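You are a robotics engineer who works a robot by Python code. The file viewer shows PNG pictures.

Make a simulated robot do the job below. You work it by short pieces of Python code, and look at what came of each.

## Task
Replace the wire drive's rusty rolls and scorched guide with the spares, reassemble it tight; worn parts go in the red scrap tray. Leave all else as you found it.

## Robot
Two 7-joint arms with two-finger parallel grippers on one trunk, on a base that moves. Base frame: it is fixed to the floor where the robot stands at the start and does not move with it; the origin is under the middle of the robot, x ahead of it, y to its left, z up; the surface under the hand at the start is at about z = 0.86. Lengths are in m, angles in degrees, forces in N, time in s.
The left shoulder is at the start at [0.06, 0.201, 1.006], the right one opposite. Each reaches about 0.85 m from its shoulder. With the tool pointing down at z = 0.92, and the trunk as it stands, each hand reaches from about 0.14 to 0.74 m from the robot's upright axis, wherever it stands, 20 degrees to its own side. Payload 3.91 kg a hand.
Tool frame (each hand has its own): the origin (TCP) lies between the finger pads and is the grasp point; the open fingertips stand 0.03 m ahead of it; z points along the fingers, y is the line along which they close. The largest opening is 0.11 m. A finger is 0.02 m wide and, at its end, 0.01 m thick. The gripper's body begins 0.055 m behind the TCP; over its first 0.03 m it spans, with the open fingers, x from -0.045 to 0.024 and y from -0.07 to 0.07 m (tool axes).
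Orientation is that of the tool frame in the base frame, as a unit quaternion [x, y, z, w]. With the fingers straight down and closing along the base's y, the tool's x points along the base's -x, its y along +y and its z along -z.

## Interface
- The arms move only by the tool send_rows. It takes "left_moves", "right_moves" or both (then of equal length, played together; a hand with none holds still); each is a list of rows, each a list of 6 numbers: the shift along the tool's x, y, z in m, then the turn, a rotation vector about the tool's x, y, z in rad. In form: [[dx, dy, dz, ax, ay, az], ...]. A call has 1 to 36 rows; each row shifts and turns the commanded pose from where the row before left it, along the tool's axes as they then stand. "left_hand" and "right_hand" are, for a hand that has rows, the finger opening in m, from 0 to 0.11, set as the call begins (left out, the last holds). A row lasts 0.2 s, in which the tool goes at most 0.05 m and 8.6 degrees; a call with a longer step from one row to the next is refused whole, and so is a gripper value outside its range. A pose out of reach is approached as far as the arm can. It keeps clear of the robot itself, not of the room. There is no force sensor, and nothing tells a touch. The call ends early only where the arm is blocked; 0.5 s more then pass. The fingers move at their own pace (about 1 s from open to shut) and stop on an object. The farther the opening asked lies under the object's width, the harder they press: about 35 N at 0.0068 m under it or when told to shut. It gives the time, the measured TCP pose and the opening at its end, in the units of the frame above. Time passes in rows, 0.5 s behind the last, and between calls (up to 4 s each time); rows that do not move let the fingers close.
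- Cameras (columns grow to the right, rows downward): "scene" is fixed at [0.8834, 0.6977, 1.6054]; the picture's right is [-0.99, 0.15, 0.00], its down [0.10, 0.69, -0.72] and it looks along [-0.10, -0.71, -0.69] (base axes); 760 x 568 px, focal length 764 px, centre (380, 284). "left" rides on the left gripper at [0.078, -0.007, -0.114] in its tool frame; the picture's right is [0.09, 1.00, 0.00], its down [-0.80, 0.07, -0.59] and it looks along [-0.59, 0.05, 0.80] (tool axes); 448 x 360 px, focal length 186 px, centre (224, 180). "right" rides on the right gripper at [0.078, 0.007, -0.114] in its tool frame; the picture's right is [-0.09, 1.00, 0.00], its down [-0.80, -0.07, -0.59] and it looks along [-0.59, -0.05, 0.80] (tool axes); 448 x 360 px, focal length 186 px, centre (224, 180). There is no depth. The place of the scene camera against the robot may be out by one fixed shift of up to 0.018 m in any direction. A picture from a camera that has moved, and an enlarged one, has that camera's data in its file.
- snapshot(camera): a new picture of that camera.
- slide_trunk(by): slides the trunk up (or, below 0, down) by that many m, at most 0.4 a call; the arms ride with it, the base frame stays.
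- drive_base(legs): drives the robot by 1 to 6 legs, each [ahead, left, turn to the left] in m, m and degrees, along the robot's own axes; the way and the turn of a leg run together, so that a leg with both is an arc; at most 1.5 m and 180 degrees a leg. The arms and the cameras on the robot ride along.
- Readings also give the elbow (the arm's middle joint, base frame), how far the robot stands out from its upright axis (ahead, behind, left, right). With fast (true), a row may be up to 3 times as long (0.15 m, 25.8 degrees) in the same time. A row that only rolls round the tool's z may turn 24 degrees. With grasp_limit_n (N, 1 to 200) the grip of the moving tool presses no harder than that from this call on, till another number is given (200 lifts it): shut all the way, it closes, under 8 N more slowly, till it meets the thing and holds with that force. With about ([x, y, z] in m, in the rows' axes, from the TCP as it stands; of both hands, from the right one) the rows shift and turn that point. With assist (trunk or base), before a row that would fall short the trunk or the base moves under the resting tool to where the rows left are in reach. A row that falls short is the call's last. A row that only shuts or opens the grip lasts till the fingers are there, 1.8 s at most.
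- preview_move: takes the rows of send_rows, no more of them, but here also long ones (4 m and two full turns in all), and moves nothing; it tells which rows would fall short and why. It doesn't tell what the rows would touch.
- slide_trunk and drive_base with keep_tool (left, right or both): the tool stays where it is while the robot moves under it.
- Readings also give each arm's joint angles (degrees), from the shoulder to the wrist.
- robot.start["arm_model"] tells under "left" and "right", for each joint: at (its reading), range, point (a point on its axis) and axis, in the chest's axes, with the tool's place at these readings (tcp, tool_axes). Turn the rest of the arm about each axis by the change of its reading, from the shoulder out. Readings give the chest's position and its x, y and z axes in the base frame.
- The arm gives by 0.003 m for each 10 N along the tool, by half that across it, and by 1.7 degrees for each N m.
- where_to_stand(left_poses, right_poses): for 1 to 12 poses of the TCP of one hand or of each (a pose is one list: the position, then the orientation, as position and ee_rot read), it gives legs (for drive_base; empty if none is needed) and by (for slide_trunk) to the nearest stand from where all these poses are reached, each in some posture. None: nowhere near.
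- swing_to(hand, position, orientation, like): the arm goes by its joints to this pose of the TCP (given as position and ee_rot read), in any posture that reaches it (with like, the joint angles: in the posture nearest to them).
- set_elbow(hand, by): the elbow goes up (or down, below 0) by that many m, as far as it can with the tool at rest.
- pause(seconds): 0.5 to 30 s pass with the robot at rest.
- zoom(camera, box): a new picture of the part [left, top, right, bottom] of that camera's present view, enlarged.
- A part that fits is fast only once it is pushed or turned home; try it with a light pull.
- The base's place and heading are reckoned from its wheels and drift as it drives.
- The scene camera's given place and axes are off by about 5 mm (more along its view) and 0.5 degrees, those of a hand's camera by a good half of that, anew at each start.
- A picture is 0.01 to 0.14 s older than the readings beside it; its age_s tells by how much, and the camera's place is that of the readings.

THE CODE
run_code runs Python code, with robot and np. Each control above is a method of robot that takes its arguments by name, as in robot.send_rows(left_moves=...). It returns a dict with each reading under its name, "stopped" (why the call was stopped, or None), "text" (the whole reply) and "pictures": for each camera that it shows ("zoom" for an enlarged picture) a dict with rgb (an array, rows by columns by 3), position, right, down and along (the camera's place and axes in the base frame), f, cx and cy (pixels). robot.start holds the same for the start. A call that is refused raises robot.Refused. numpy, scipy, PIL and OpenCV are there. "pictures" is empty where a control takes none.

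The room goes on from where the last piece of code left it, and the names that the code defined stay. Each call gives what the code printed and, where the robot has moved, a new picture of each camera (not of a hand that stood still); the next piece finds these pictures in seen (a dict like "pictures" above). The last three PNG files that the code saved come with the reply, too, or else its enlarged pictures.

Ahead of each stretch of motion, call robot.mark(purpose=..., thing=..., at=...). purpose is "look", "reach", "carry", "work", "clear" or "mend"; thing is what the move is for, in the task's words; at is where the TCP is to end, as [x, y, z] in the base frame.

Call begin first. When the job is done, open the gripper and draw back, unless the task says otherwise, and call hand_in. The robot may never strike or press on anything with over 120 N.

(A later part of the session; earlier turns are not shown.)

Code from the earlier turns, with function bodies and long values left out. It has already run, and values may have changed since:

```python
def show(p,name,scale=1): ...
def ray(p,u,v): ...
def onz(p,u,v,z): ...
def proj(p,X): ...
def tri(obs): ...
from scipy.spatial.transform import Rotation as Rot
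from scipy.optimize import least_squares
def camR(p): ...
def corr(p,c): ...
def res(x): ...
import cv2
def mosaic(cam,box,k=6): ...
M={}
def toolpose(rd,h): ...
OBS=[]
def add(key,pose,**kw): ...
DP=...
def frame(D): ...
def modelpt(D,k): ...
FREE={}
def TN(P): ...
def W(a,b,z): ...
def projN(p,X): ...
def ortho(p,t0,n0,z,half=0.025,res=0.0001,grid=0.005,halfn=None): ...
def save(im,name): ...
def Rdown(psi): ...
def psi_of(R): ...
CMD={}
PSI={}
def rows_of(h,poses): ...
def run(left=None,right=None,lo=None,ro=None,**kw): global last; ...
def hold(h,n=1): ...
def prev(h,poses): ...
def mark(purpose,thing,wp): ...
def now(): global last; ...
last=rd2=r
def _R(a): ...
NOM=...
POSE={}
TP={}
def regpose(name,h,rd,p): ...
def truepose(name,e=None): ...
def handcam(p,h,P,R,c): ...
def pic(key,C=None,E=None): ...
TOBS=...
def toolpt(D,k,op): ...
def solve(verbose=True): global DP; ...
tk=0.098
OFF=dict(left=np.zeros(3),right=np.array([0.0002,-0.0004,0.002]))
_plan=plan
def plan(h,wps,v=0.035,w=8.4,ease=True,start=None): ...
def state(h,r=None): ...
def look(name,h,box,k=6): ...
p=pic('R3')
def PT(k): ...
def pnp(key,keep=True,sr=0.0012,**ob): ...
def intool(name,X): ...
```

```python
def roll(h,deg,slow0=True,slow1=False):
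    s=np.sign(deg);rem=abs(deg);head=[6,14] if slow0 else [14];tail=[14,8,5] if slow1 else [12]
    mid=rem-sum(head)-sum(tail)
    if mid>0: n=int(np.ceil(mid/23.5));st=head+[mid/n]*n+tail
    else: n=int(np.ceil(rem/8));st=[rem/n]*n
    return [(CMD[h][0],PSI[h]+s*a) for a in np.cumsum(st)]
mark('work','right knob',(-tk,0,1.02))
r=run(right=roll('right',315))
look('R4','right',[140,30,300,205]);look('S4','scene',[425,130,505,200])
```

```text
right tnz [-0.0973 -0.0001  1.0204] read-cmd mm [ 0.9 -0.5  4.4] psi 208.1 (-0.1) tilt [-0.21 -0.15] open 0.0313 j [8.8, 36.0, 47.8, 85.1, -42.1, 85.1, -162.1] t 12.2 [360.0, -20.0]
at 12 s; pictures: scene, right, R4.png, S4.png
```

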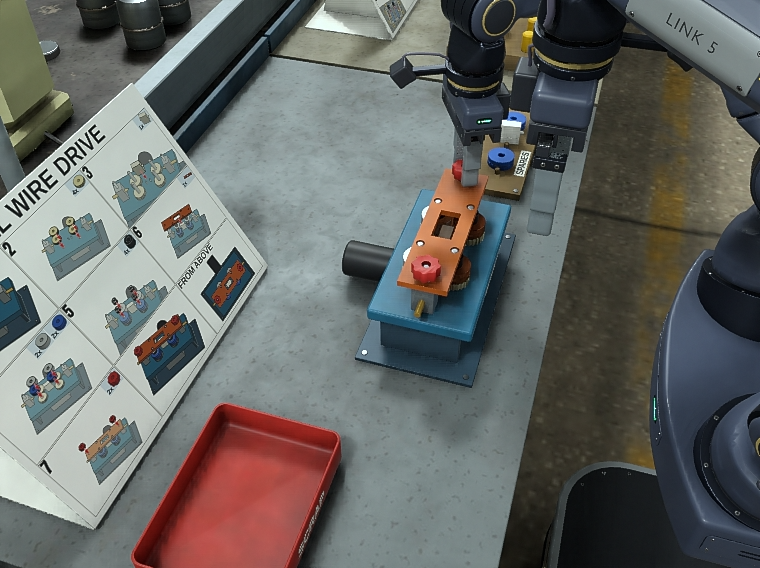

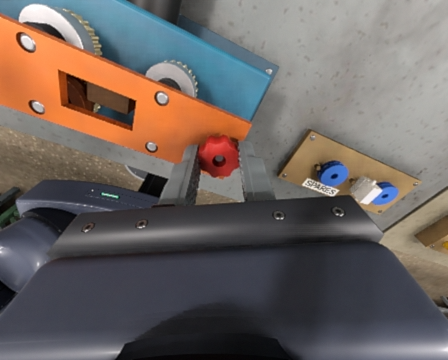

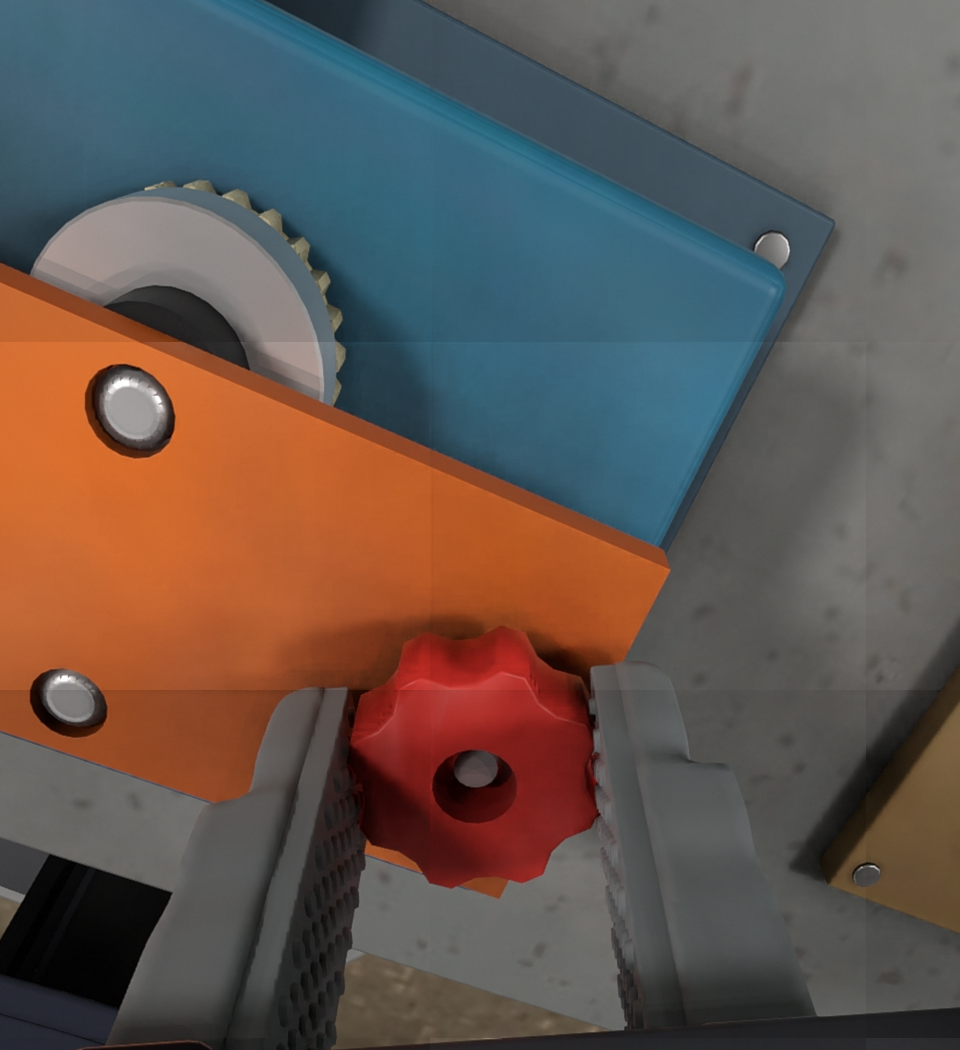

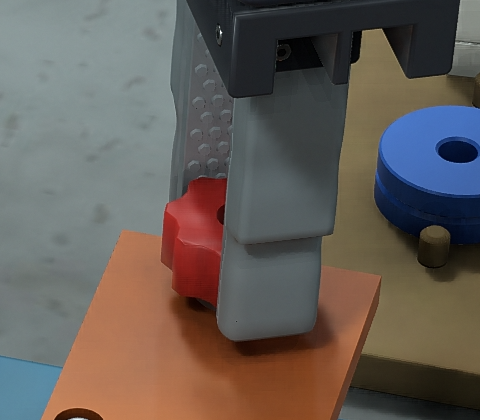

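```python
look('R4s','right',[270,120,430,225]);look('R4l','right',[0,0,160,150])
for k in('R4s','R4l'):M[k]['pose']='R4'
pnp('R4',shbR=(132,410),shfR=(70,699),stR=(476,768),bsbR=(772,248.5),pcbR=(670,570),pcfR=(500,898),ssbL=(866,874))
```

```text
R4 res [  14.9    0.8   -7.5   -6.7  -12.     8.1  -20.8   58.7  -11.6   25.9
  -24.6   10.    90.8 -138.1  -20.   -32.1   61.8    3.2   -2.7    4.7] 
 true [-0.0984  0.0024  1.0241] psi -147.63 tilt [-0.28  2.46] true-cmd mm [-0.21  2.02  8.13]
at 12 s; pictures: R4s.png, R4l.png
```

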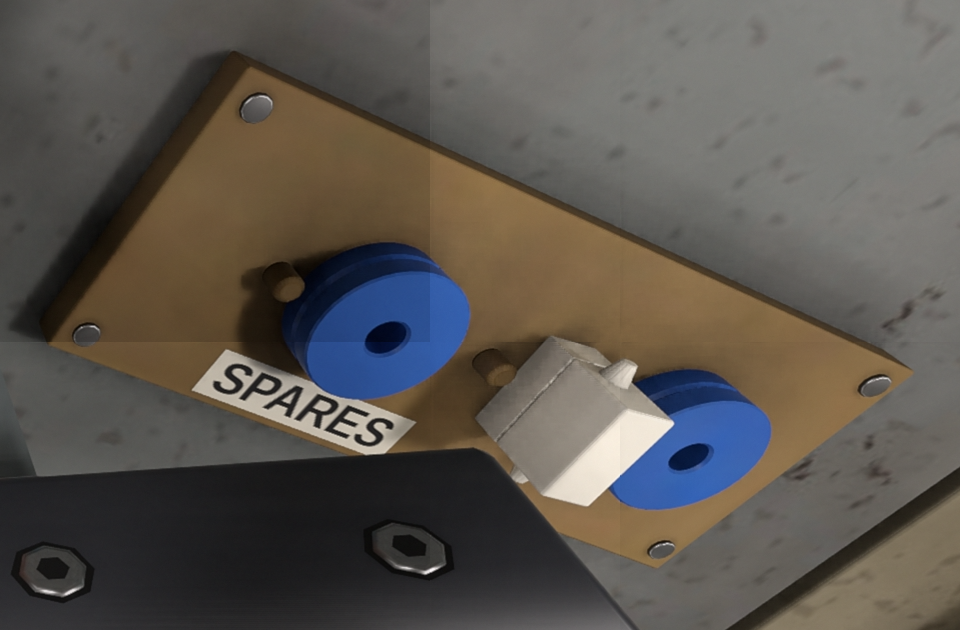

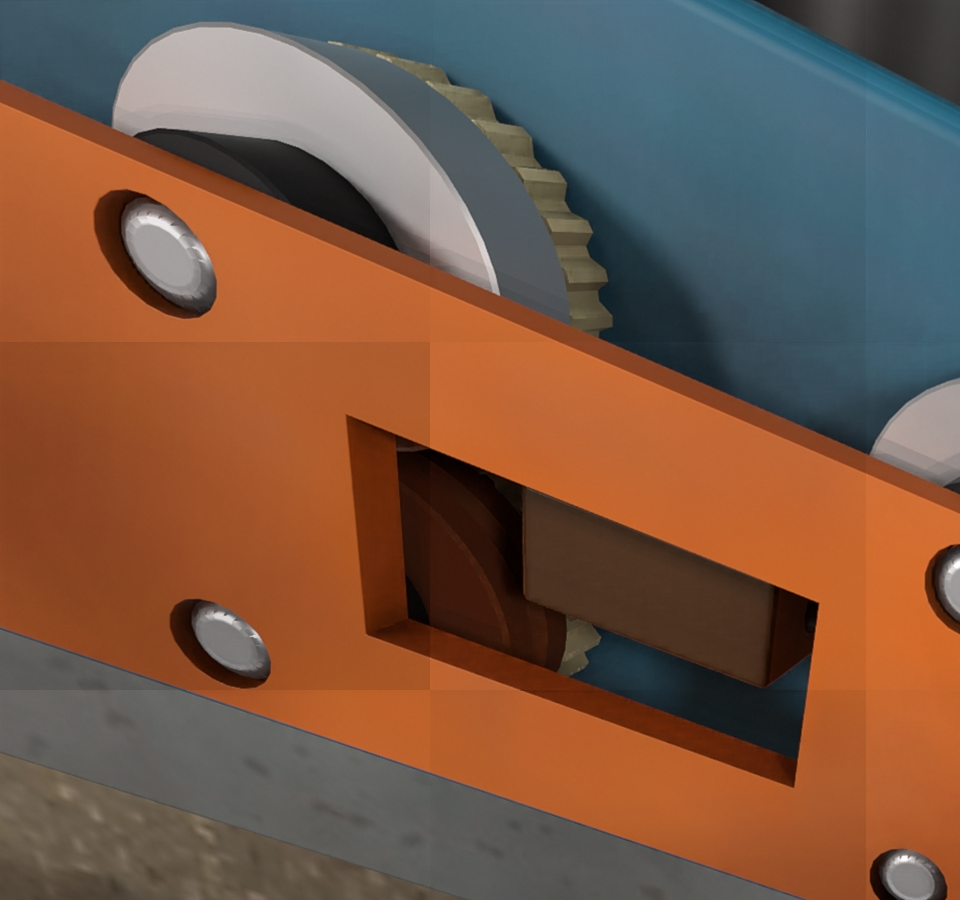

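```python
OBS[:]=[o for o in OBS if o[0]!='R4' and not(o[0]=='R1s' and o[1]=='g3')]
pnp('R4',shbR=(132,410),shfR=(70,699),stR=(476,768),bsbR=(772,248.5),pcbR=(670,570),pcfR=(500,898),ssfL=(866,874))
add('R4s','R4',ssbL=(256.5,107.5),ssfL=(87,335),ssbR=(876,386),ssfR=(662.5,550.5),blueN=(388,338.5),blueF=(690,458),g4=(673,423),g3=(629,408,2),g2=(545,497,2),g1=(588,506))
add('R4l','R4',shbL=(164,253),shfL=(227,639),wbL=(346,415),wfL=(367,634),wbR=(819,603),wfR=(794,787),shfR=(909,877))
solve()
for k in('R3','R4'):print(intool(k,PT('knR')))
```

```text
R4 res [-0.  -1.2 -0.1  0.6 -0.4  0.3 -0.3  1.6  1.3 -0.1  0.1 -0.5 -1.  -0.1
  0.6  0.9 -1.2 -0.4 -0.9 -0.4] 
 true [-0.0983 -0.0008  1.02  ] psi -151.94 tilt [-0.09 -0.22] true-cmd mm [-0.14 -1.16  4.05]
cost 54.6038226105969 368
scene [-0.0131 -0.0066  0.0041  0.0007  0.0111 -0.0072] [0.0009 0.0011 0.0013 0.0013 0.001  0.0026]
left [-0.0036 -0.0034 -0.0007 -0.0008  0.0015  0.001 ] [0.0015 0.0014 0.0014 0.0004 0.0002 0.0006]
right [ 0.0021  0.0039  0.0025 -0.0033  0.0029  0.0029] [0.0011 0.0012 0.0013 0.0003 0.0002 0.0006]
{'cx': (0.7025, 0.0004), 'cy': (0.001, 0.0004), 'yaw': (-0.4524, 0.0016), 'ba': (0.1349, 0.0004), 'bb': (0.0651, 0.0002), 'bz': (0.8674, 0.0008), 'ts': (0.0429, 0.0001), 'ns': (0.0215, 0.0001), 'zsh': (0.9827, 0.0007), 'tk': (0.098, 0.0003), 'zst': (0.9999, 0.0007), 'zk': (1.0039, 0.0006), 'pt': (-0.0001, 0.0001), 'pn': (-0.0001, 0.0001), 'pyaw': (0.001, 0.0007), 'pa': (0.1139, 0.0003), 'pb': (0.0296, 0.0001), 'pz': (0.9838, 0.0007), 'wa': (0.0259, 0.0001), 'wb': (0.0129, 0.0001), 'fa': (0.0056, 0.0001), 'fy': (0.016, 0.0021), 'fz': (-0.0493, 0.0013), 'sx': (0.0235, 0.0003), 'sz': (-0.0647, 0.0006), 'so': (0.046, 0.0002), 'si': (0.0252, 0.0001), 'px': (0.0093, 0.0002), 'pe': (0.0008, 0.0002), 'ptz': (0.0295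, 0.0004), 'ptz2': (0.029, 0.0006)}
ssfL [-0.2379 -0.057   0.8734]
blueN [-0.3034 -0.0196  0.888 ]
ssbL [-0.2379  0.0169  0.8733]
ssfR [-0.4621 -0.057   0.8734]
ssbR [-0.462   0.0171  0.8733]
blueF [-0.4152 -0.0189  0.8881]
g1 [-0.3781 -0.0364  0.9064]
g2 [-0.3624 -0.0378  0.9065]
g3 [-0.3593 -0.0062  0.9064]
g4 [-0.3747 -0.0051  0.9063]
big ('R1', 'pcfL', 1357, 366, 1.2) [ 2.2047 -0.2176]
big ('R4s', 'g2', 545, 497, 2) [-2.227  -1.2345]
big ('R2', 'R2', 'f+', 874, 968, 3) [ 0.5136 -2.0222]
L1 [ 0.0001 -0.0002  0.     -0.0003 -0.0001 -0.0003] true [ 0.1245 -0.1207  1.1853] 0.38 cmd [ 0.1251 -0.1204  1.1856]
R1 [ 0.001  -0.      0.0014  0.0005  0.0007  0.0005] true [-0.1589 -0.0322  1.1084] 0.47 cmd [-0.0997  0.0009  1.055 ]
R2 [-0.0005  0.     -0.0002 -0.0002  0.0001 -0.0006] true [-0.0994  0.0004  1.057 ] -106.7 cmd [-0.0997  0.0009  1.055 ]
R3 [ 0.0001 -0.0001  0.0003  0.0004 -0.0001  0.001 ] true [-0.099  -0.0003  1.0186] -106.75 cmd [-0.0984  0.0005  1.016 ]
R4 [ 0.0013  0.0001 -0.0021 -0.0004 -0.0005 -0.0005] true [-0.0984 -0.0008  1.0199] -151.99 cmd [-0.0984  0.0005  1.016 ]
[ 0.0011 -0.      0.0148]
[ 0.001 -0.     0.016]
at 12 s; pictures: none, as the robot has not moved
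```

```python
def lift(h,dz,n=1): return [(CMD[h][0]+np.array([0,0,dz*(i+1)/n]),PSI[h]) for i in range(n)]
def knobview(name,h):
    b=[185,130,255,190] if h=='right' else [193,130,263,190]
    return look(name,h,b)
mark('work','right knob',(-tk,0,1.022))
r=run(right=lift('right',0.004))
knobview('R5','right');
```

```text
right tnz [-0.0974  0.0001  1.0204] read-cmd mm [ 1.  -0.4  0.4] psi 208.1 (-0.1) tilt [-0.21 -0.15] open 0.0313 j [8.8, 36.0, 47.9, 85.1, -42.1, 85.2, -162.1] t 12.5 [360.0, -20.0]
at 13 s; pictures: scene, R5.png
```

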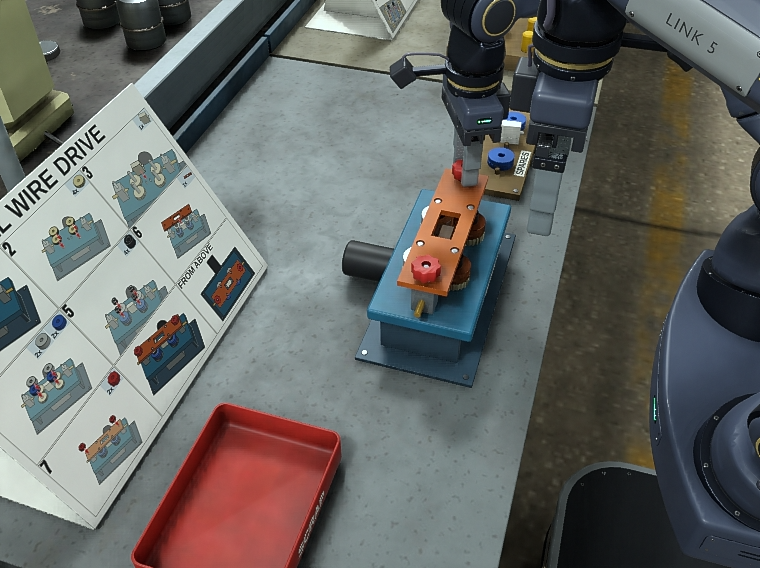

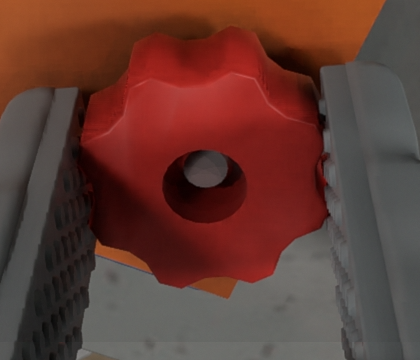

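```python
def kw_open(h,x): return {'lo' if h=='left' else 'ro':x}
def setz(h,z):
    P=CMD[h][0].copy();P[2]=z;return [(P,PSI[h])]
def rollfrom(P,ps,deg,head=(12,),tail=(12,)):
    s=np.sign(deg);mid=abs(deg)-sum(head)-sum(tail);n=int(np.ceil(mid/23.5));st=list(head)+[mid/n]*n+list(tail)
    return [(P,ps+s*a) for a in np.cumsum(st)]
def unscrew_stroke(h,zc,deg=315,pull=0.0035):
    a=setz(h,zc)
    run(**{h:hold(h)+a+rollfrom(a[0][0],PSI[h],-deg)},**kw_open(h,0.044))
    run(**{h:hold(h)},**kw_open(h,0.0))
    a=lift(h,pull)
    return run(**{h:a+rollfrom(a[0][0],PSI[h],deg)})
mark('work','right knob',(-tk,0,1.022))
r=unscrew_stroke('right',1.017)
knobview('R6','right');
```

```text
right tnz [-0.0997 -0.0015  1.0202] read-cmd mm [-1.3 -2.1  3.2] psi -106.9 (-0.0) tilt [-0.1  -0.24] open 0.0443 j [-32.1, 29.3, -14.4, 84.9, -12.3, 73.7, 130.7] t 16.8 [100.0, -330.0]
right tnz [-0.0999 -0.0015  1.0204] read-cmd mm [-1.4 -2.   3.4] psi -106.9 (-0.1) tilt [ 0.15 -0.17] open 0.0311 j [-32.0, 29.3, -14.4, 84.9, -12.3, 73.7, 130.7] t 17.8 [100.0, -330.0]
right tnz [-0.0978 -0.0006  1.021 ] read-cmd mm [ 0.6 -1.1  0.5] psi 208.1 (+0.2) tilt [0.21 0.15] open 0.0311 j [8.3, 35.4, 46.8, 85.2, -41.3, 84.6, -162.9] t 21.4 [360.0, -20.0]
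at 21 s; pictures: scene, R6.png
```

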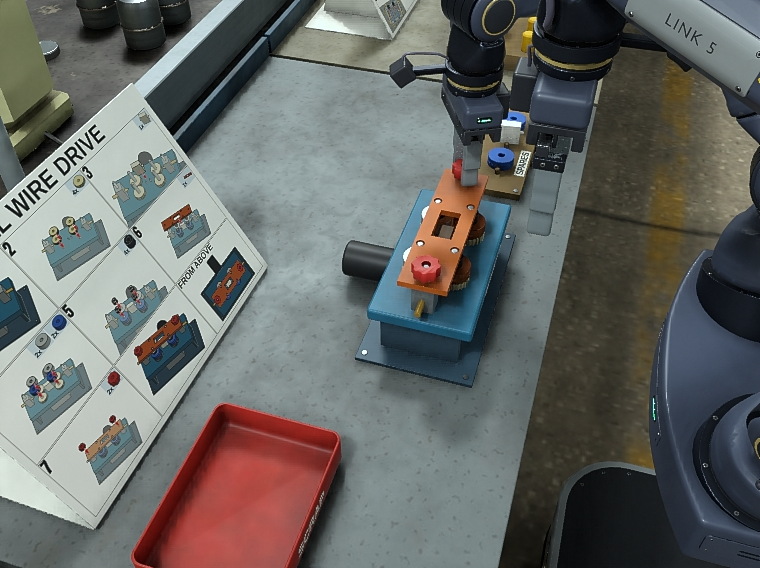

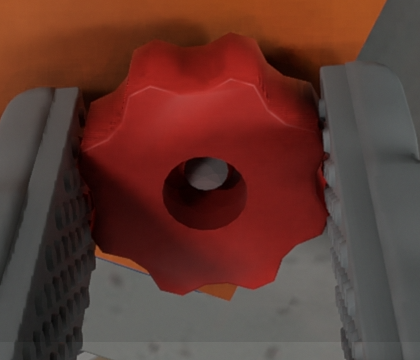

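```python
mark('work','right knob',(-tk,0,1.023))
r=unscrew_stroke('right',1.018)
knobview('R7','right');
```

```text
right tnz [-0.0982 -0.001   1.0214] read-cmd mm [ 0.2 -1.5  3.4] psi -106.9 (-0.3) tilt [0.25 0.06] open 0.0444 j [-31.5, 28.9, -13.5, 85.1, -12.8, 73.6, 131.1] t 25.8 [100.0, -330.0]
right tnz [-0.0992 -0.0005  1.0207] read-cmd mm [-0.7 -1.   2.7] psi -106.9 (-0.1) tilt [ 0.24 -0.1 ] open 0.0311 j [-31.4, 28.9, -13.5, 85.1, -12.8, 73.6, 130.9] t 26.8 [100.0, -330.0]
right tnz [-0.0992 -0.0002  1.0218] read-cmd mm [-0.7 -0.8  0.3] psi 208.1 (+0.2) tilt [ 0.15 -0.21] open 0.0307 j [8.6, 35.7, 47.4, 85.0, -41.6, 85.0, -162.8] t 30.5 [360.0, -10.0]
at 30 s; pictures: scene, R7.png
```

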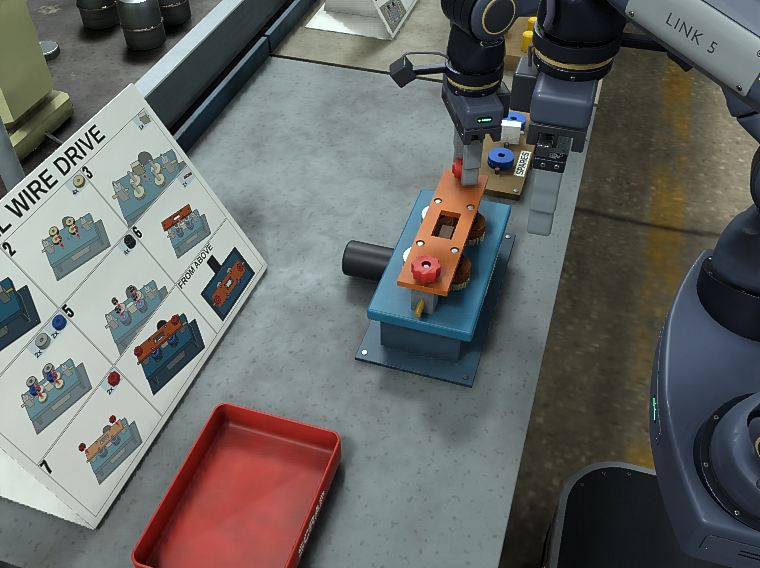

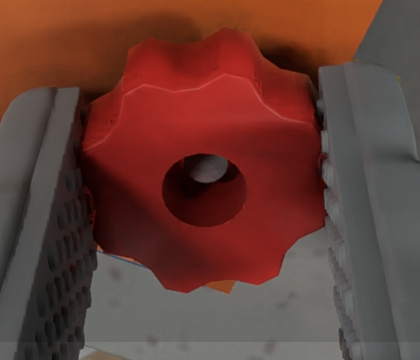

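```python
mark('work','right knob',(-tk,0,1.024))
r=unscrew_stroke('right',1.019,pull=0.004)
knobview('R8','right');
```

```text
right tnz [-0.0993  0.0002  1.0216] read-cmd mm [-0.9 -0.4  2.6] psi -106.9 (-0.1) tilt [ 0.16 -0.01] open 0.0439 j [-32.1, 29.0, -14.4, 84.9, -12.3, 73.8, 130.6] t 34.8 [100.0, -330.0]
right tnz [-0.1001 -0.0003  1.0207] read-cmd mm [-1.6 -0.8  1.7] psi -106.9 (-0.1) tilt [ 0.15 -0.17] open 0.0308 j [-32.1, 29.1, -14.4, 84.9, -12.3, 73.8, 130.6] t 35.7 [100.0, -330.0]
right tnz [-0.0991 -0.0004  1.0223] read-cmd mm [-0.7 -0.9 -0.7] psi 208.1 (-0.1) tilt [-0.16 -0.31] open 0.0305 j [8.2, 35.7, 47.0, 84.9, -41.6, 85.1, -162.4] t 39.3 [360.0, -10.0]
at 39 s; pictures: scene, R8.png
```

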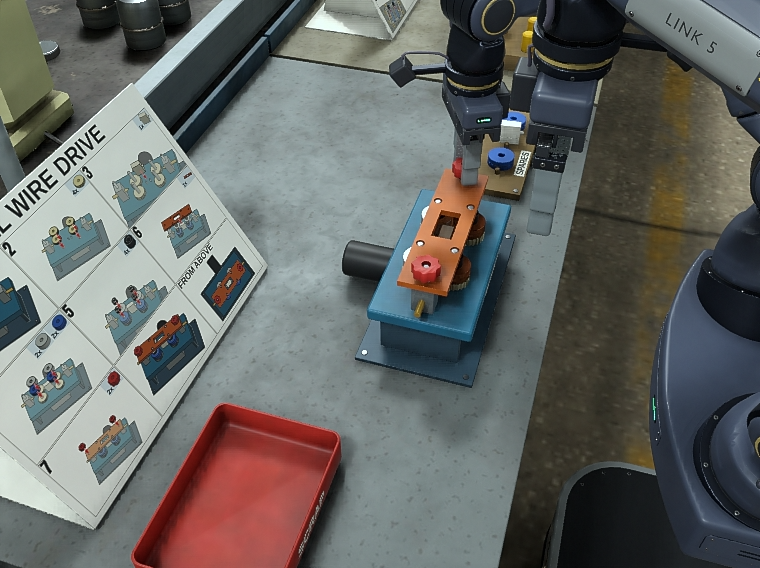

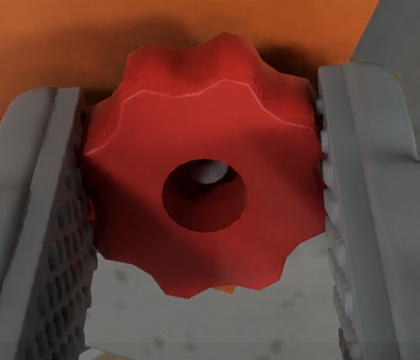

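```python
def camtcp(h):
    p=robot.snapshot(camera=h)['pictures'][h];Rc=Rot.from_matrix(camR(p))*NOM[h][1].inv();return np.asarray(p['position'])-Rc.apply(NOM[h][0])
def zerr(h): return (toolpose(last,h)[0][2]+camtcp(h)[2])/2-CMD[h][0][2]
print(zerr('right'))
mark('work','right knob',(-tk,0,1.025))
r=unscrew_stroke('right',1.020,pull=0.004);print(zerr('right'))
knobview('R9','right');look('S9','scene',[425,130,505,200]);
```

```text
-0.0015057868283656628
right tnz [-0.0988 -0.0013  1.0213] read-cmd mm [-0.4 -1.8  1.3] psi -106.9 (+0.0) tilt [ 0.15 -0.17] open 0.0438 j [-32.2, 29.0, -14.5, 84.7, -12.3, 74.1, 130.5] t 43.4 [100.0, -330.0]
right tnz [-0.0993 -0.0012  1.0216] read-cmd mm [-0.9 -1.7  1.6] psi -106.9 (-0.1) tilt [ 0.16 -0.01] open 0.0308 j [-32.2, 29.0, -14.5, 84.7, -12.3, 74.1, 130.5] t 44.3 [100.0, -330.0]
right tnz [-0.0991 -0.0007  1.0251] read-cmd mm [-0.7 -1.2  1.1] psi 208.1 (+0.1) tilt [-0.15 -0.05] open 0.0308 j [8.0, 35.4, 47.0, 84.4, -41.4, 85.7, -162.9] t 47.9 [360.0, -10.0]
0.0021364100974308187
at 48 s; pictures: scene, right, R9.png, S9.png
```

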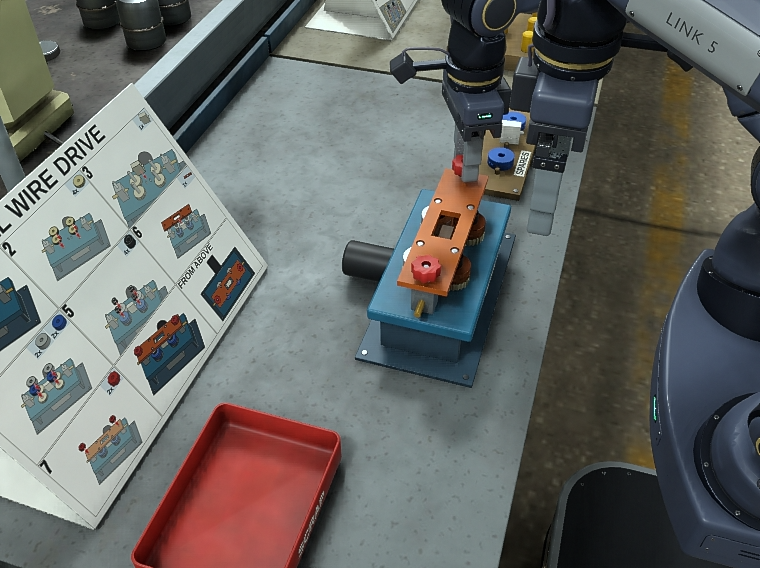

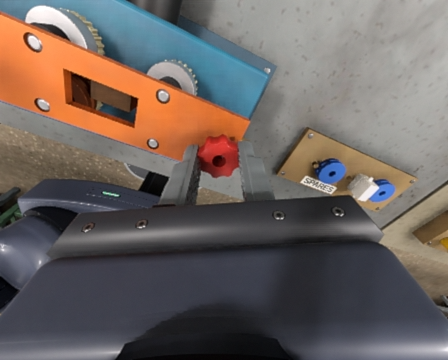

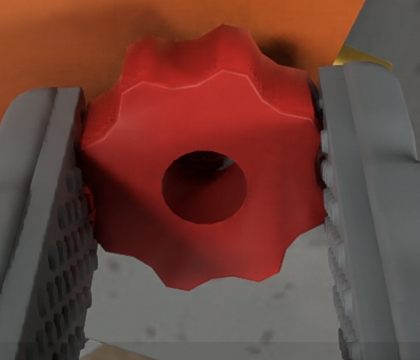

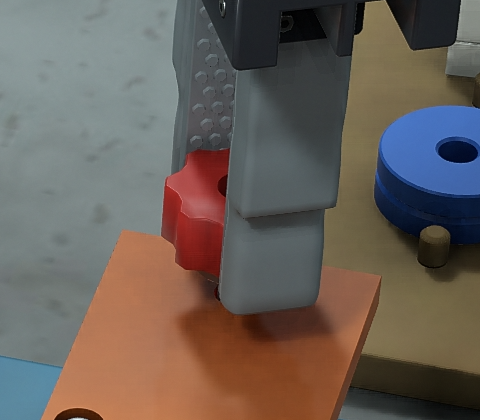

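```python
look('R9t','right',[285,20,448,130],k=3);look('S9t','scene',[290,90,440,190],k=4)
look('R9l','right',[0,0,290,190],k=3);M['R9t']['pose']='R9l'
def blob(key,uv,rad,dark=False,frac=0.5):
    "centroid of the bright, unsaturated blob near uv"
    im=M[key]['rgb'].astype(float);u,v=uv;x0,y0=int(u-rad),int(v-rad);sub=im[max(y0,0):int(v+rad)+1,max(x0,0):int(u+rad)+1]
    g=cv2.GaussianBlur(sub.min(2),(0,0),0.8)
    if dark:g=-g
    lo=np.percentile(g,25);hi=np.percentile(g,97);m=(g>lo+frac*(hi-lo)).astype(np.uint8)
    n,lab,st,cen_=cv2.connectedComponentsWithStats(m);i=1+np.argmax(st[1:,4])
    return (cen_[i][0]+max(x0,0)+.5,cen_[i][1]+max(y0,0)+.5)
p=pic('R9l');ob={k:blob('R9l',proj(p,PT(k)),30) for k in('shbL','shfL','shbR','shfR')};print(ob,{k:proj(p,PT(k)) for k in ob})
pnp('R9l',keep=False,**ob)
def gray(im):
    g=cv2.cvtColor(im,cv2.COLOR_RGB2GRAY).astype(np.float32);return cv2.GaussianBlur(g,(0,0),2)-cv2.GaussianBlur(g,(0,0),10)
for z in np.arange(0.856,0.867,0.001):
    a=ortho(pic('R9t'),-0.30,0.11,z,0.045,0.0004,0);b=ortho(pic('S9t'),-0.30,0.11,z,0.045,0.0004,0)
    print(round(z,3),np.corrcoef(gray(a).ravel(),gray(b).ravel())[0,1].round(3))
save(np.hstack([a,b]),'o.png')
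```

```text
{'shbL': (np.float64(103.9466477809254), np.float64(126.82672332389046)), 'shfL': (np.float64(131.34275862068966), np.float64(313.651724137931)), 'shbR': (np.float64(490.33286516853934), np.float64(287.46067415730334)), 'shfR': (np.float64(459.28288100208766), np.float64(428.7964509394572))} {'shbL': array([101.4543, 122.8664]), 'shfL': array([128.0165, 310.9406]), 'shbR': array([490.1722, 287.1635]), 'shfR': array([459.0144, 429.1336])}
R9l res [ 0.4 -0.6 -0.7 -0.9  0.1  1.   0.2  0.8  0.   0.  -0.7  0.6 -0.2  0.8] 
 true [-0.099  -0.0003  1.0268] psi -151.79 tilt [-0.15 -0.07] true-cmd mm [-0.55 -0.79  2.81]
0.856 0.108
0.857 0.108
0.858 0.103
0.859 0.097
0.86 0.086
0.861 0.072
0.862 0.057
0.863 0.042
0.864 0.029
0.865 0.017
0.866 0.007
0.867 -0.001
at 48 s; pictures: S9t.png, R9l.png, o.png
```

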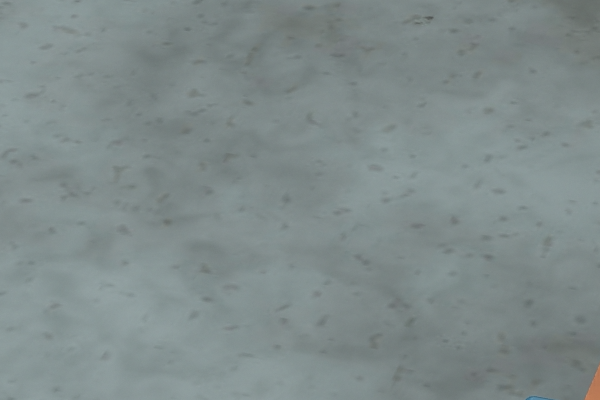

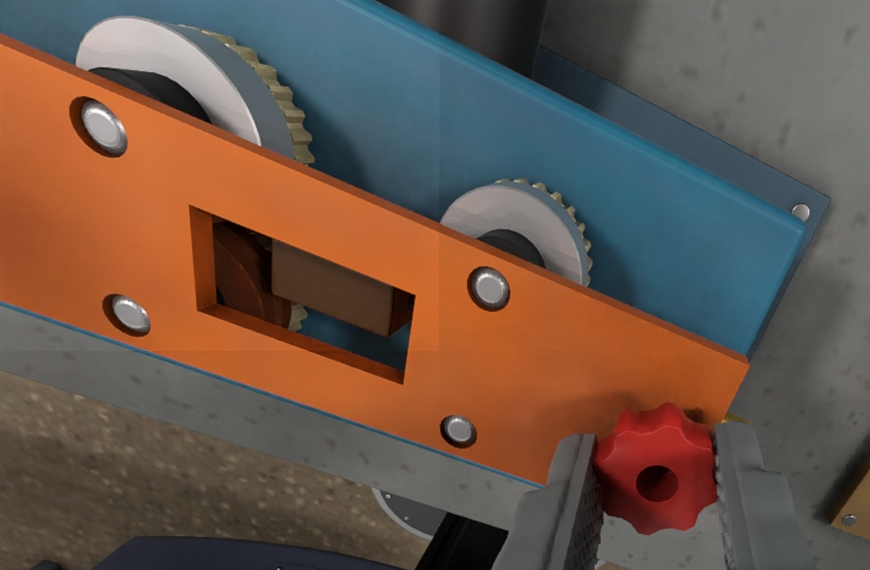

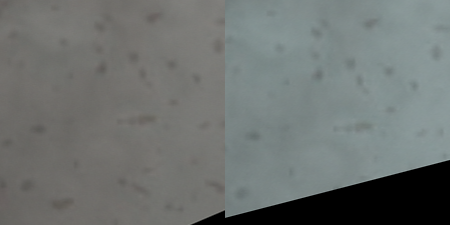

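```python
for z in np.arange(0.857,0.866,0.001):
    a=ortho(pic('R9t'),-0.30,0.13,z,0.035,0.0003,0);b=ortho(pic('S9t'),-0.30,0.13,z,0.035,0.0003,0)
    print(round(z,3),np.corrcoef(gray(a)[:190].ravel(),gray(b)[:190].ravel())[0,1].round(3))
p=pic('R9');M['R9']['pose']='R9l';p=pic('R9')
def plane_tool(key,u,v,axis,val):
    "point in the tool frame where the pixel's ray meets a tool plane"
    P,R=truepose(M[key]['pose']);o,d=ray(pic(key),u,v);o=R.inv().apply(o-P);d=R.inv().apply(d);return o+d*(val-o[axis])/d[axis]
print(plane_tool('R9',204.5,186.5,0,0.001),plane_tool('R9',204.5,186.5,2,0.0138))
```

```text
0.857 0.39
0.858 0.503
0.859 0.595
0.86 0.631
0.861 0.587
0.862 0.485
0.863 0.352
0.864 0.209
0.865 0.095
0.866 0.015
[ 0.001 -0.     0.015] [0.0017 0.0001 0.0138]
at 48 s; pictures: none, as the robot has not moved
```

```python
OFF['right']=np.array([-0.0005,-0.0007,0.0025])
KR=(-0.23,0.09,0.8945,118.1)
mark('carry','right knob',KR)
R_=plan('right',[(-tk-0.0005,-0.0005,1.052,208.1,0.009),(-0.17,0.05,1.052,175),(-0.22,0.083,0.99,143),(KR[0],KR[1],0.915,KR[3]),KR+(0.007,)],ease=False)
L_=plan('left',[(tk,0,1.055,-196.9)])
print(len(R_),len(L_));prev('right',R_);prev('left',L_)
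r=run(left=L_,right=R_,lo=0.055)
```

```text
17 25
every row is in reach
every row is in reach
left tnz [ 0.097  -0.0021  1.0572] read-cmd mm [-1.  -2.1  2.2] psi -196.9 (+0.1) tilt [ 0.11 -0.12] open 0.0551 j [-8.9, 29.2, 23.4, 80.0, -28.6, 84.6, -160.9] t 54.0 [10.0, -360.0]
right tnz [-0.2299  0.0912  0.8938] read-cmd mm [-0.4  0.5  1.8] psi 118.1 (-0.2) tilt [ 0.07 -0.22] open 0.0308 j [13.3, 44.6, 22.9, 75.7, -38.8, 68.8, -97.2] t 54.0 [330.0, -80.0]
at 54 s; pictures: scene, right, left
```

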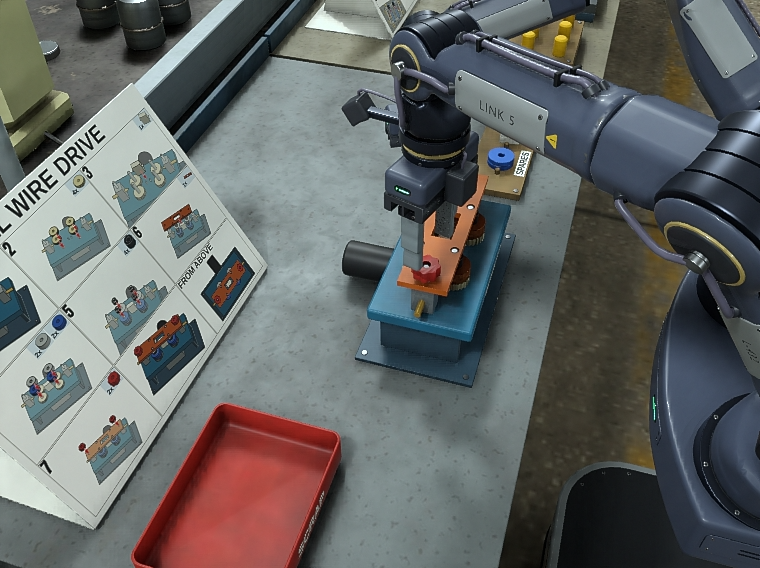

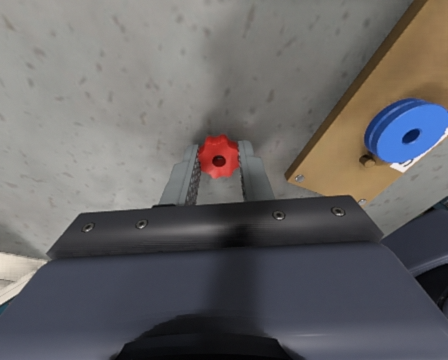

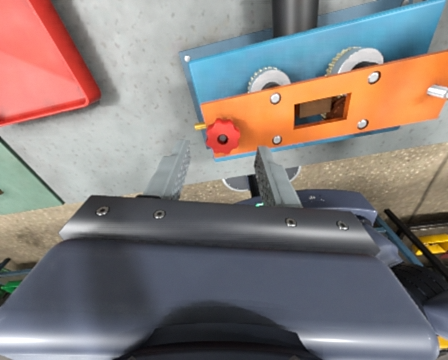

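```python
look('R10','right',[180,80,448,215],k=4)
look('L2','left',[170,40,448,180],k=5)
look('S10','scene',[385,200,465,300])
p=pic('L2')
for k in ['shfR','shbR','shfL','shbL','stL','knL','stR','pcfL','pcbL','bsbL','wfR','wbR']:print(k,proj(p,PT(k)))
```

```text
shfR [957.7766 421.2926]
shbR [1012.9114  189.3283]
shfL [532.4924 500.0006]
shbL [523.6393 293.4466]
stL [262.1652 490.2804]
knL [261.9346 498.7828]
stR [1395.3286  271.2201]
pcfL [222.8346 592.6871]
pcbL [150.8109 330.9739]
bsbL [86.083  95.4974]
wfR [880.4092 399.0369]
wbR [905.3595 262.9674]
at 54 s; pictures: R10.png, L2.png, S10.png
```

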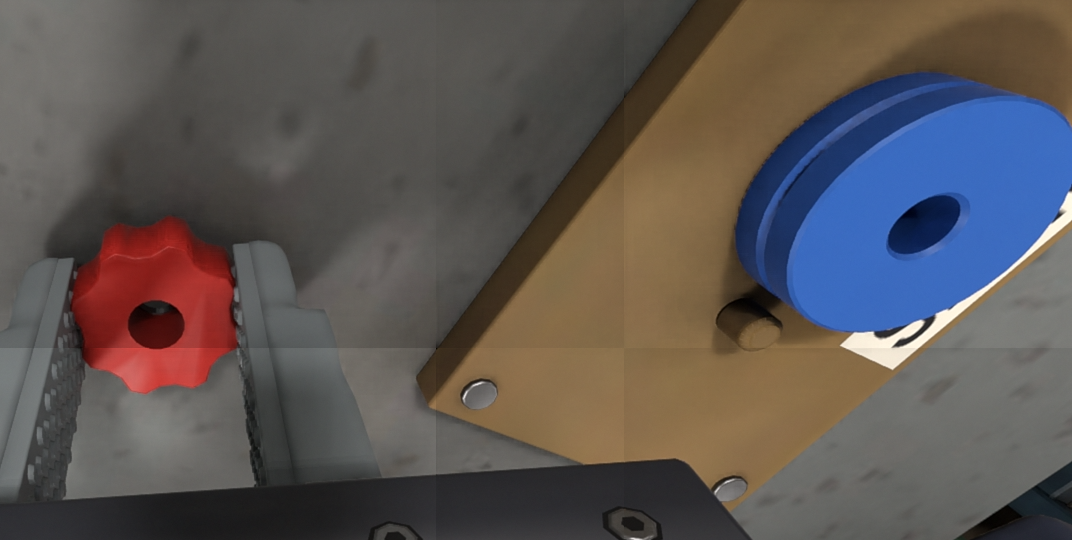

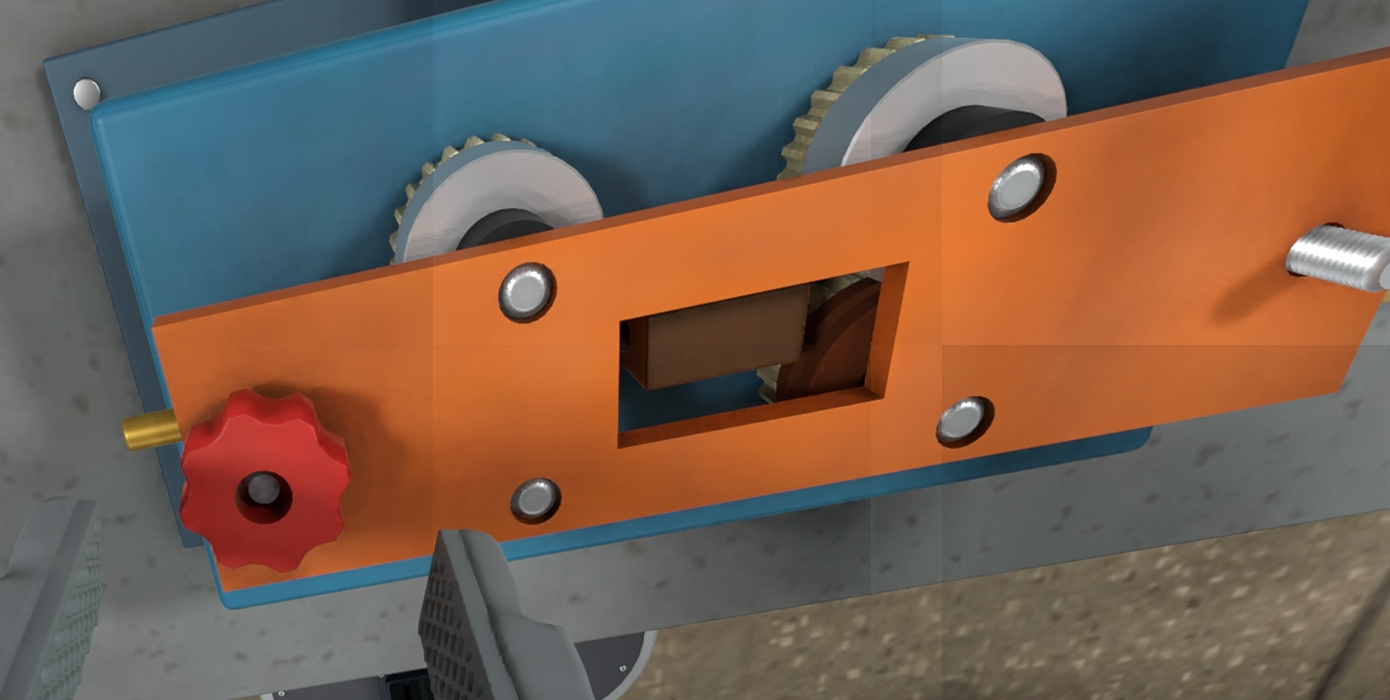

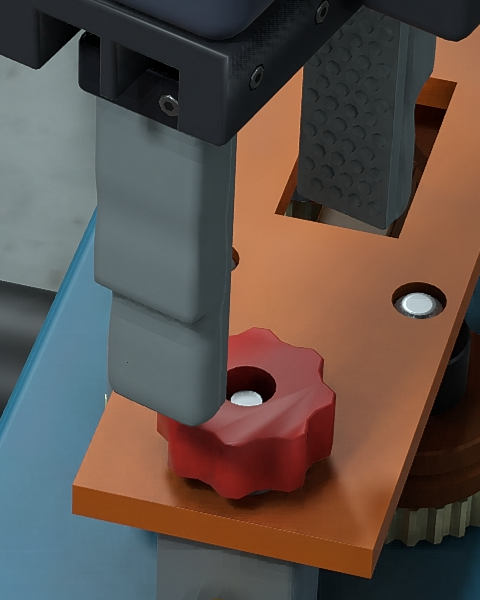

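```python
pnp('L2',shfR=(961.5,420),shbR=(1017,187.5),shfL=(535,498),shbL=(526.5,291.5),stL=(264,488),knL=(264,497),pcfL=(225,592),pcbL=(153,328),bsbL=(87,94),wfR=(884,398),wbR=(909,261),wfL=(618,448),wbL=(620,321),pcfR=(1338,394))
pnp('R10',ssbL=(479,393.5),ssfL=(730,488.5,2),blueN=(928,227))
TOBS+=[('L2','L2','n-',95,501,2),('L2','L2','n+',440,530,2),('L2','L2','f+',418,629,3)]
solve()
```

```text
L2 res [-0.3  0.4  0.1  0.2 -0.2  0.7  0.   0.1  0.1  0.5 -0.   0.  -0.6 -0.5
 -0.2  0.6  0.6 -0.5 -0.2  0.   0.1  0.4  0.2  0.2  0.3  0.  -0.1 -2.4
  0.2 -0.4  1.1 -0.2  0.7 -0.2] 
 true [ 0.0979 -0.002   1.0573] psi 163.29 tilt [ 0.15 -0.05] true-cmd mm [-0.14 -2.01  2.3 ]
R10 res [ 0.8  2.1  0.1  0.7 -0.5 -1.7  0.5 -0.1  0.5 -0.5  0.4  1.1] 
 true [-0.2301  0.0904  0.8945] psi 117.92 tilt [ 0.24 -0.22] true-cmd mm [-0.55 -0.31  2.45]
cost 63.05493000548424 420
scene [-0.0132 -0.0066  0.0042  0.0005  0.0112 -0.0081] [0.0008 0.001  0.0012 0.0011 0.0009 0.002 ]
left [-0.0034 -0.0032 -0.0013 -0.0008  0.0014  0.0009] [0.0014 0.0012 0.0012 0.0003 0.0002 0.0006]
right [ 0.0022  0.0042  0.0025 -0.0032  0.0029  0.0028] [0.001  0.0011 0.0012 0.0003 0.0001 0.0006]
{'cx': (0.7026, 0.0003), 'cy': (0.0009, 0.0003), 'yaw': (-0.4524, 0.0014), 'ba': (0.1351, 0.0003), 'bb': (0.0651, 0.0002), 'bz': (0.8671, 0.0007), 'ts': (0.043, 0.0001), 'ns': (0.0215, 0.0001), 'zsh': (0.9826, 0.0006), 'tk': (0.0981, 0.0002), 'zst': (0.9998, 0.0006), 'zk': (1.0037, 0.0006), 'pt': (-0.0001, 0.0001), 'pn': (-0.0001, 0.0001), 'pyaw': (0.0008, 0.0006), 'pa': (0.114, 0.0002), 'pb': (0.0297, 0.0001), 'pz': (0.9836, 0.0006), 'wa': (0.026, 0.0001), 'wb': (0.0129, 0.0001), 'fa': (0.0056, 0.0001), 'fy': (0.0162, 0.002), 'fz': (-0.0494, 0.0013), 'sx': (0.0235, 0.0003), 'sz': (-0.0648, 0.0006), 'so': (0.046, 0.0002),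 'si': (0.0252, 0.0001), 'px': (0.0094, 0.0002), 'pe': (0.0009, 0.0002), 'ptz': (0.0295, 0.0004), 'ptz2': (0.029, 0.0006)}
ssfL [-0.2383 -0.0571  0.8729]
blueN [-0.3034 -0.0197  0.8881]
ssbL [-0.2383  0.017   0.8728]
ssfR [-0.4627 -0.057   0.8729]
ssbR [-0.4627  0.0171  0.8729]
blueF [-0.4153 -0.019   0.888 ]
g1 [-0.3785 -0.0364  0.9061]
g2 [-0.3628 -0.0378  0.9063]
g3 [-0.3596 -0.0062  0.9062]
g4 [-0.3751 -0.0051  0.906 ]
big ('R1', 'pcfR', 216, 461, 1.2) [ 2.0873 -0.8601]
big ('R1', 'pcfL', 1357, 366, 1.2) [ 2.2218 -0.3173]
big ('R4s', 'g2', 545, 497, 2) [-2.2267 -1.2211]
big ('L2', 'pcfR', 1338, 394, 1.2) [-0.1431 -2.2139]
L1 [ 0.0002 -0.0003 -0.0004 -0.0003 -0.     -0.0002] true [ 0.1247 -0.1209  1.1853] 0.36 cmd [ 0.1251 -0.1206  1.1856]
L2 [ 0.0002 -0.0004  0.0006  0.0001  0.0005 -0.0002] true [ 0.0979 -0.002   1.0573] 163.25 cmd [ 0.098  -0.0002  1.055 ]
R1 [ 0.0008 -0.0001  0.0012  0.0005  0.0004  0.0005] true [-0.1591 -0.0323  1.1084] 0.46 cmd [-0.0997  0.0007  1.055 ]
R10 [ 0.0002  0.      0.0002 -0.0004  0.0001  0.0004] true [-0.2302  0.0903  0.894 ] 117.89 cmd [-0.2295  0.0905  0.892 ]
R2 [-0.0005  0.     -0.0002 -0.0001 -0.0001 -0.0006] true [-0.0994  0.0004  1.0569] -106.7 cmd [-0.0997  0.0007  1.055 ]
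R3 [ 0.0001 -0.0001  0.0003  0.0005 -0.0003  0.0008] true [-0.0991 -0.0003  1.0185] -106.75 cmd [-0.0984  0.0003  1.016 ]
R4 [ 0.0014 -0.     -0.0023 -0.0003 -0.0007 -0.0007] true [-0.0985 -0.0008  1.0197] -152.0 cmd [-0.0984  0.0003  1.016 ]
at 54 s; pictures: none, as the robot has not moved
```

```python
OFF['left']=np.array([0.0,-0.0016,0.0023])
KRcmd=(CMD['right'][0].copy(),PSI['right'])
mark('clear','right knob',(-0.22,-0.0215,1.06))
run(right=hold('right'),ro=0.046)
mark('reach','left knob',(tk,0,1.0185))
R_=plan('right',[(KR[0],KR[1],0.94,KR[3],0.023),(-0.225,0.06,1.02,75),(-0.22,-0.0215,1.06,0)])
L_=plan('left',[(tk,0,1.0185,-196.9)],v=0.01)
r=run(left=L_,right=R_)
r=run(left=hold('left'),lo=0.0)
look('L3','left',[170,60,330,200]);
```

```text
right tnz [-0.2306  0.0898  0.8932] read-cmd mm [-1.1 -0.7  1.2] psi 118.1 (-0.2) tilt [ 0.18 -0.18] open 0.0457 j [13.3, 44.7, 22.8, 75.8, -38.8, 68.7, -97.1] t 54.8 [330.0, -80.0]
left tnz [ 0.0971 -0.0013  1.0181] read-cmd mm [-0.9 -2.9  1.9] psi -196.9 (+0.2) tilt [ 0.1  -0.12] open 0.0551 j [-7.4, 30.9, 22.7, 84.6, -29.7, 78.5, -159.9] t 58.9 [20.0, -360.0]
right tnz [-0.2195 -0.0218  1.0593] read-cmd mm [ 0.  -1.   1.8] psi 0.0 (+0.2) tilt [0. 0.] open 0.0457 j [-4.2, 16.3, 7.6, 87.3, -22.1, 81.3, 16.2] t 58.9 [160.0, -200.0]
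left tnz [ 0.0971 -0.0011  1.0184] read-cmd mm [-0.9 -2.7  2.2] psi -196.9 (+0.2) tilt [ 0.22 -0.13] open 0.0313 j [-7.5, 31.0, 22.6, 84.3, -29.8, 78.8, -159.9] t 59.9 [20.0, -360.0]
at 60 s; pictures: scene, right, left, L3.png
```

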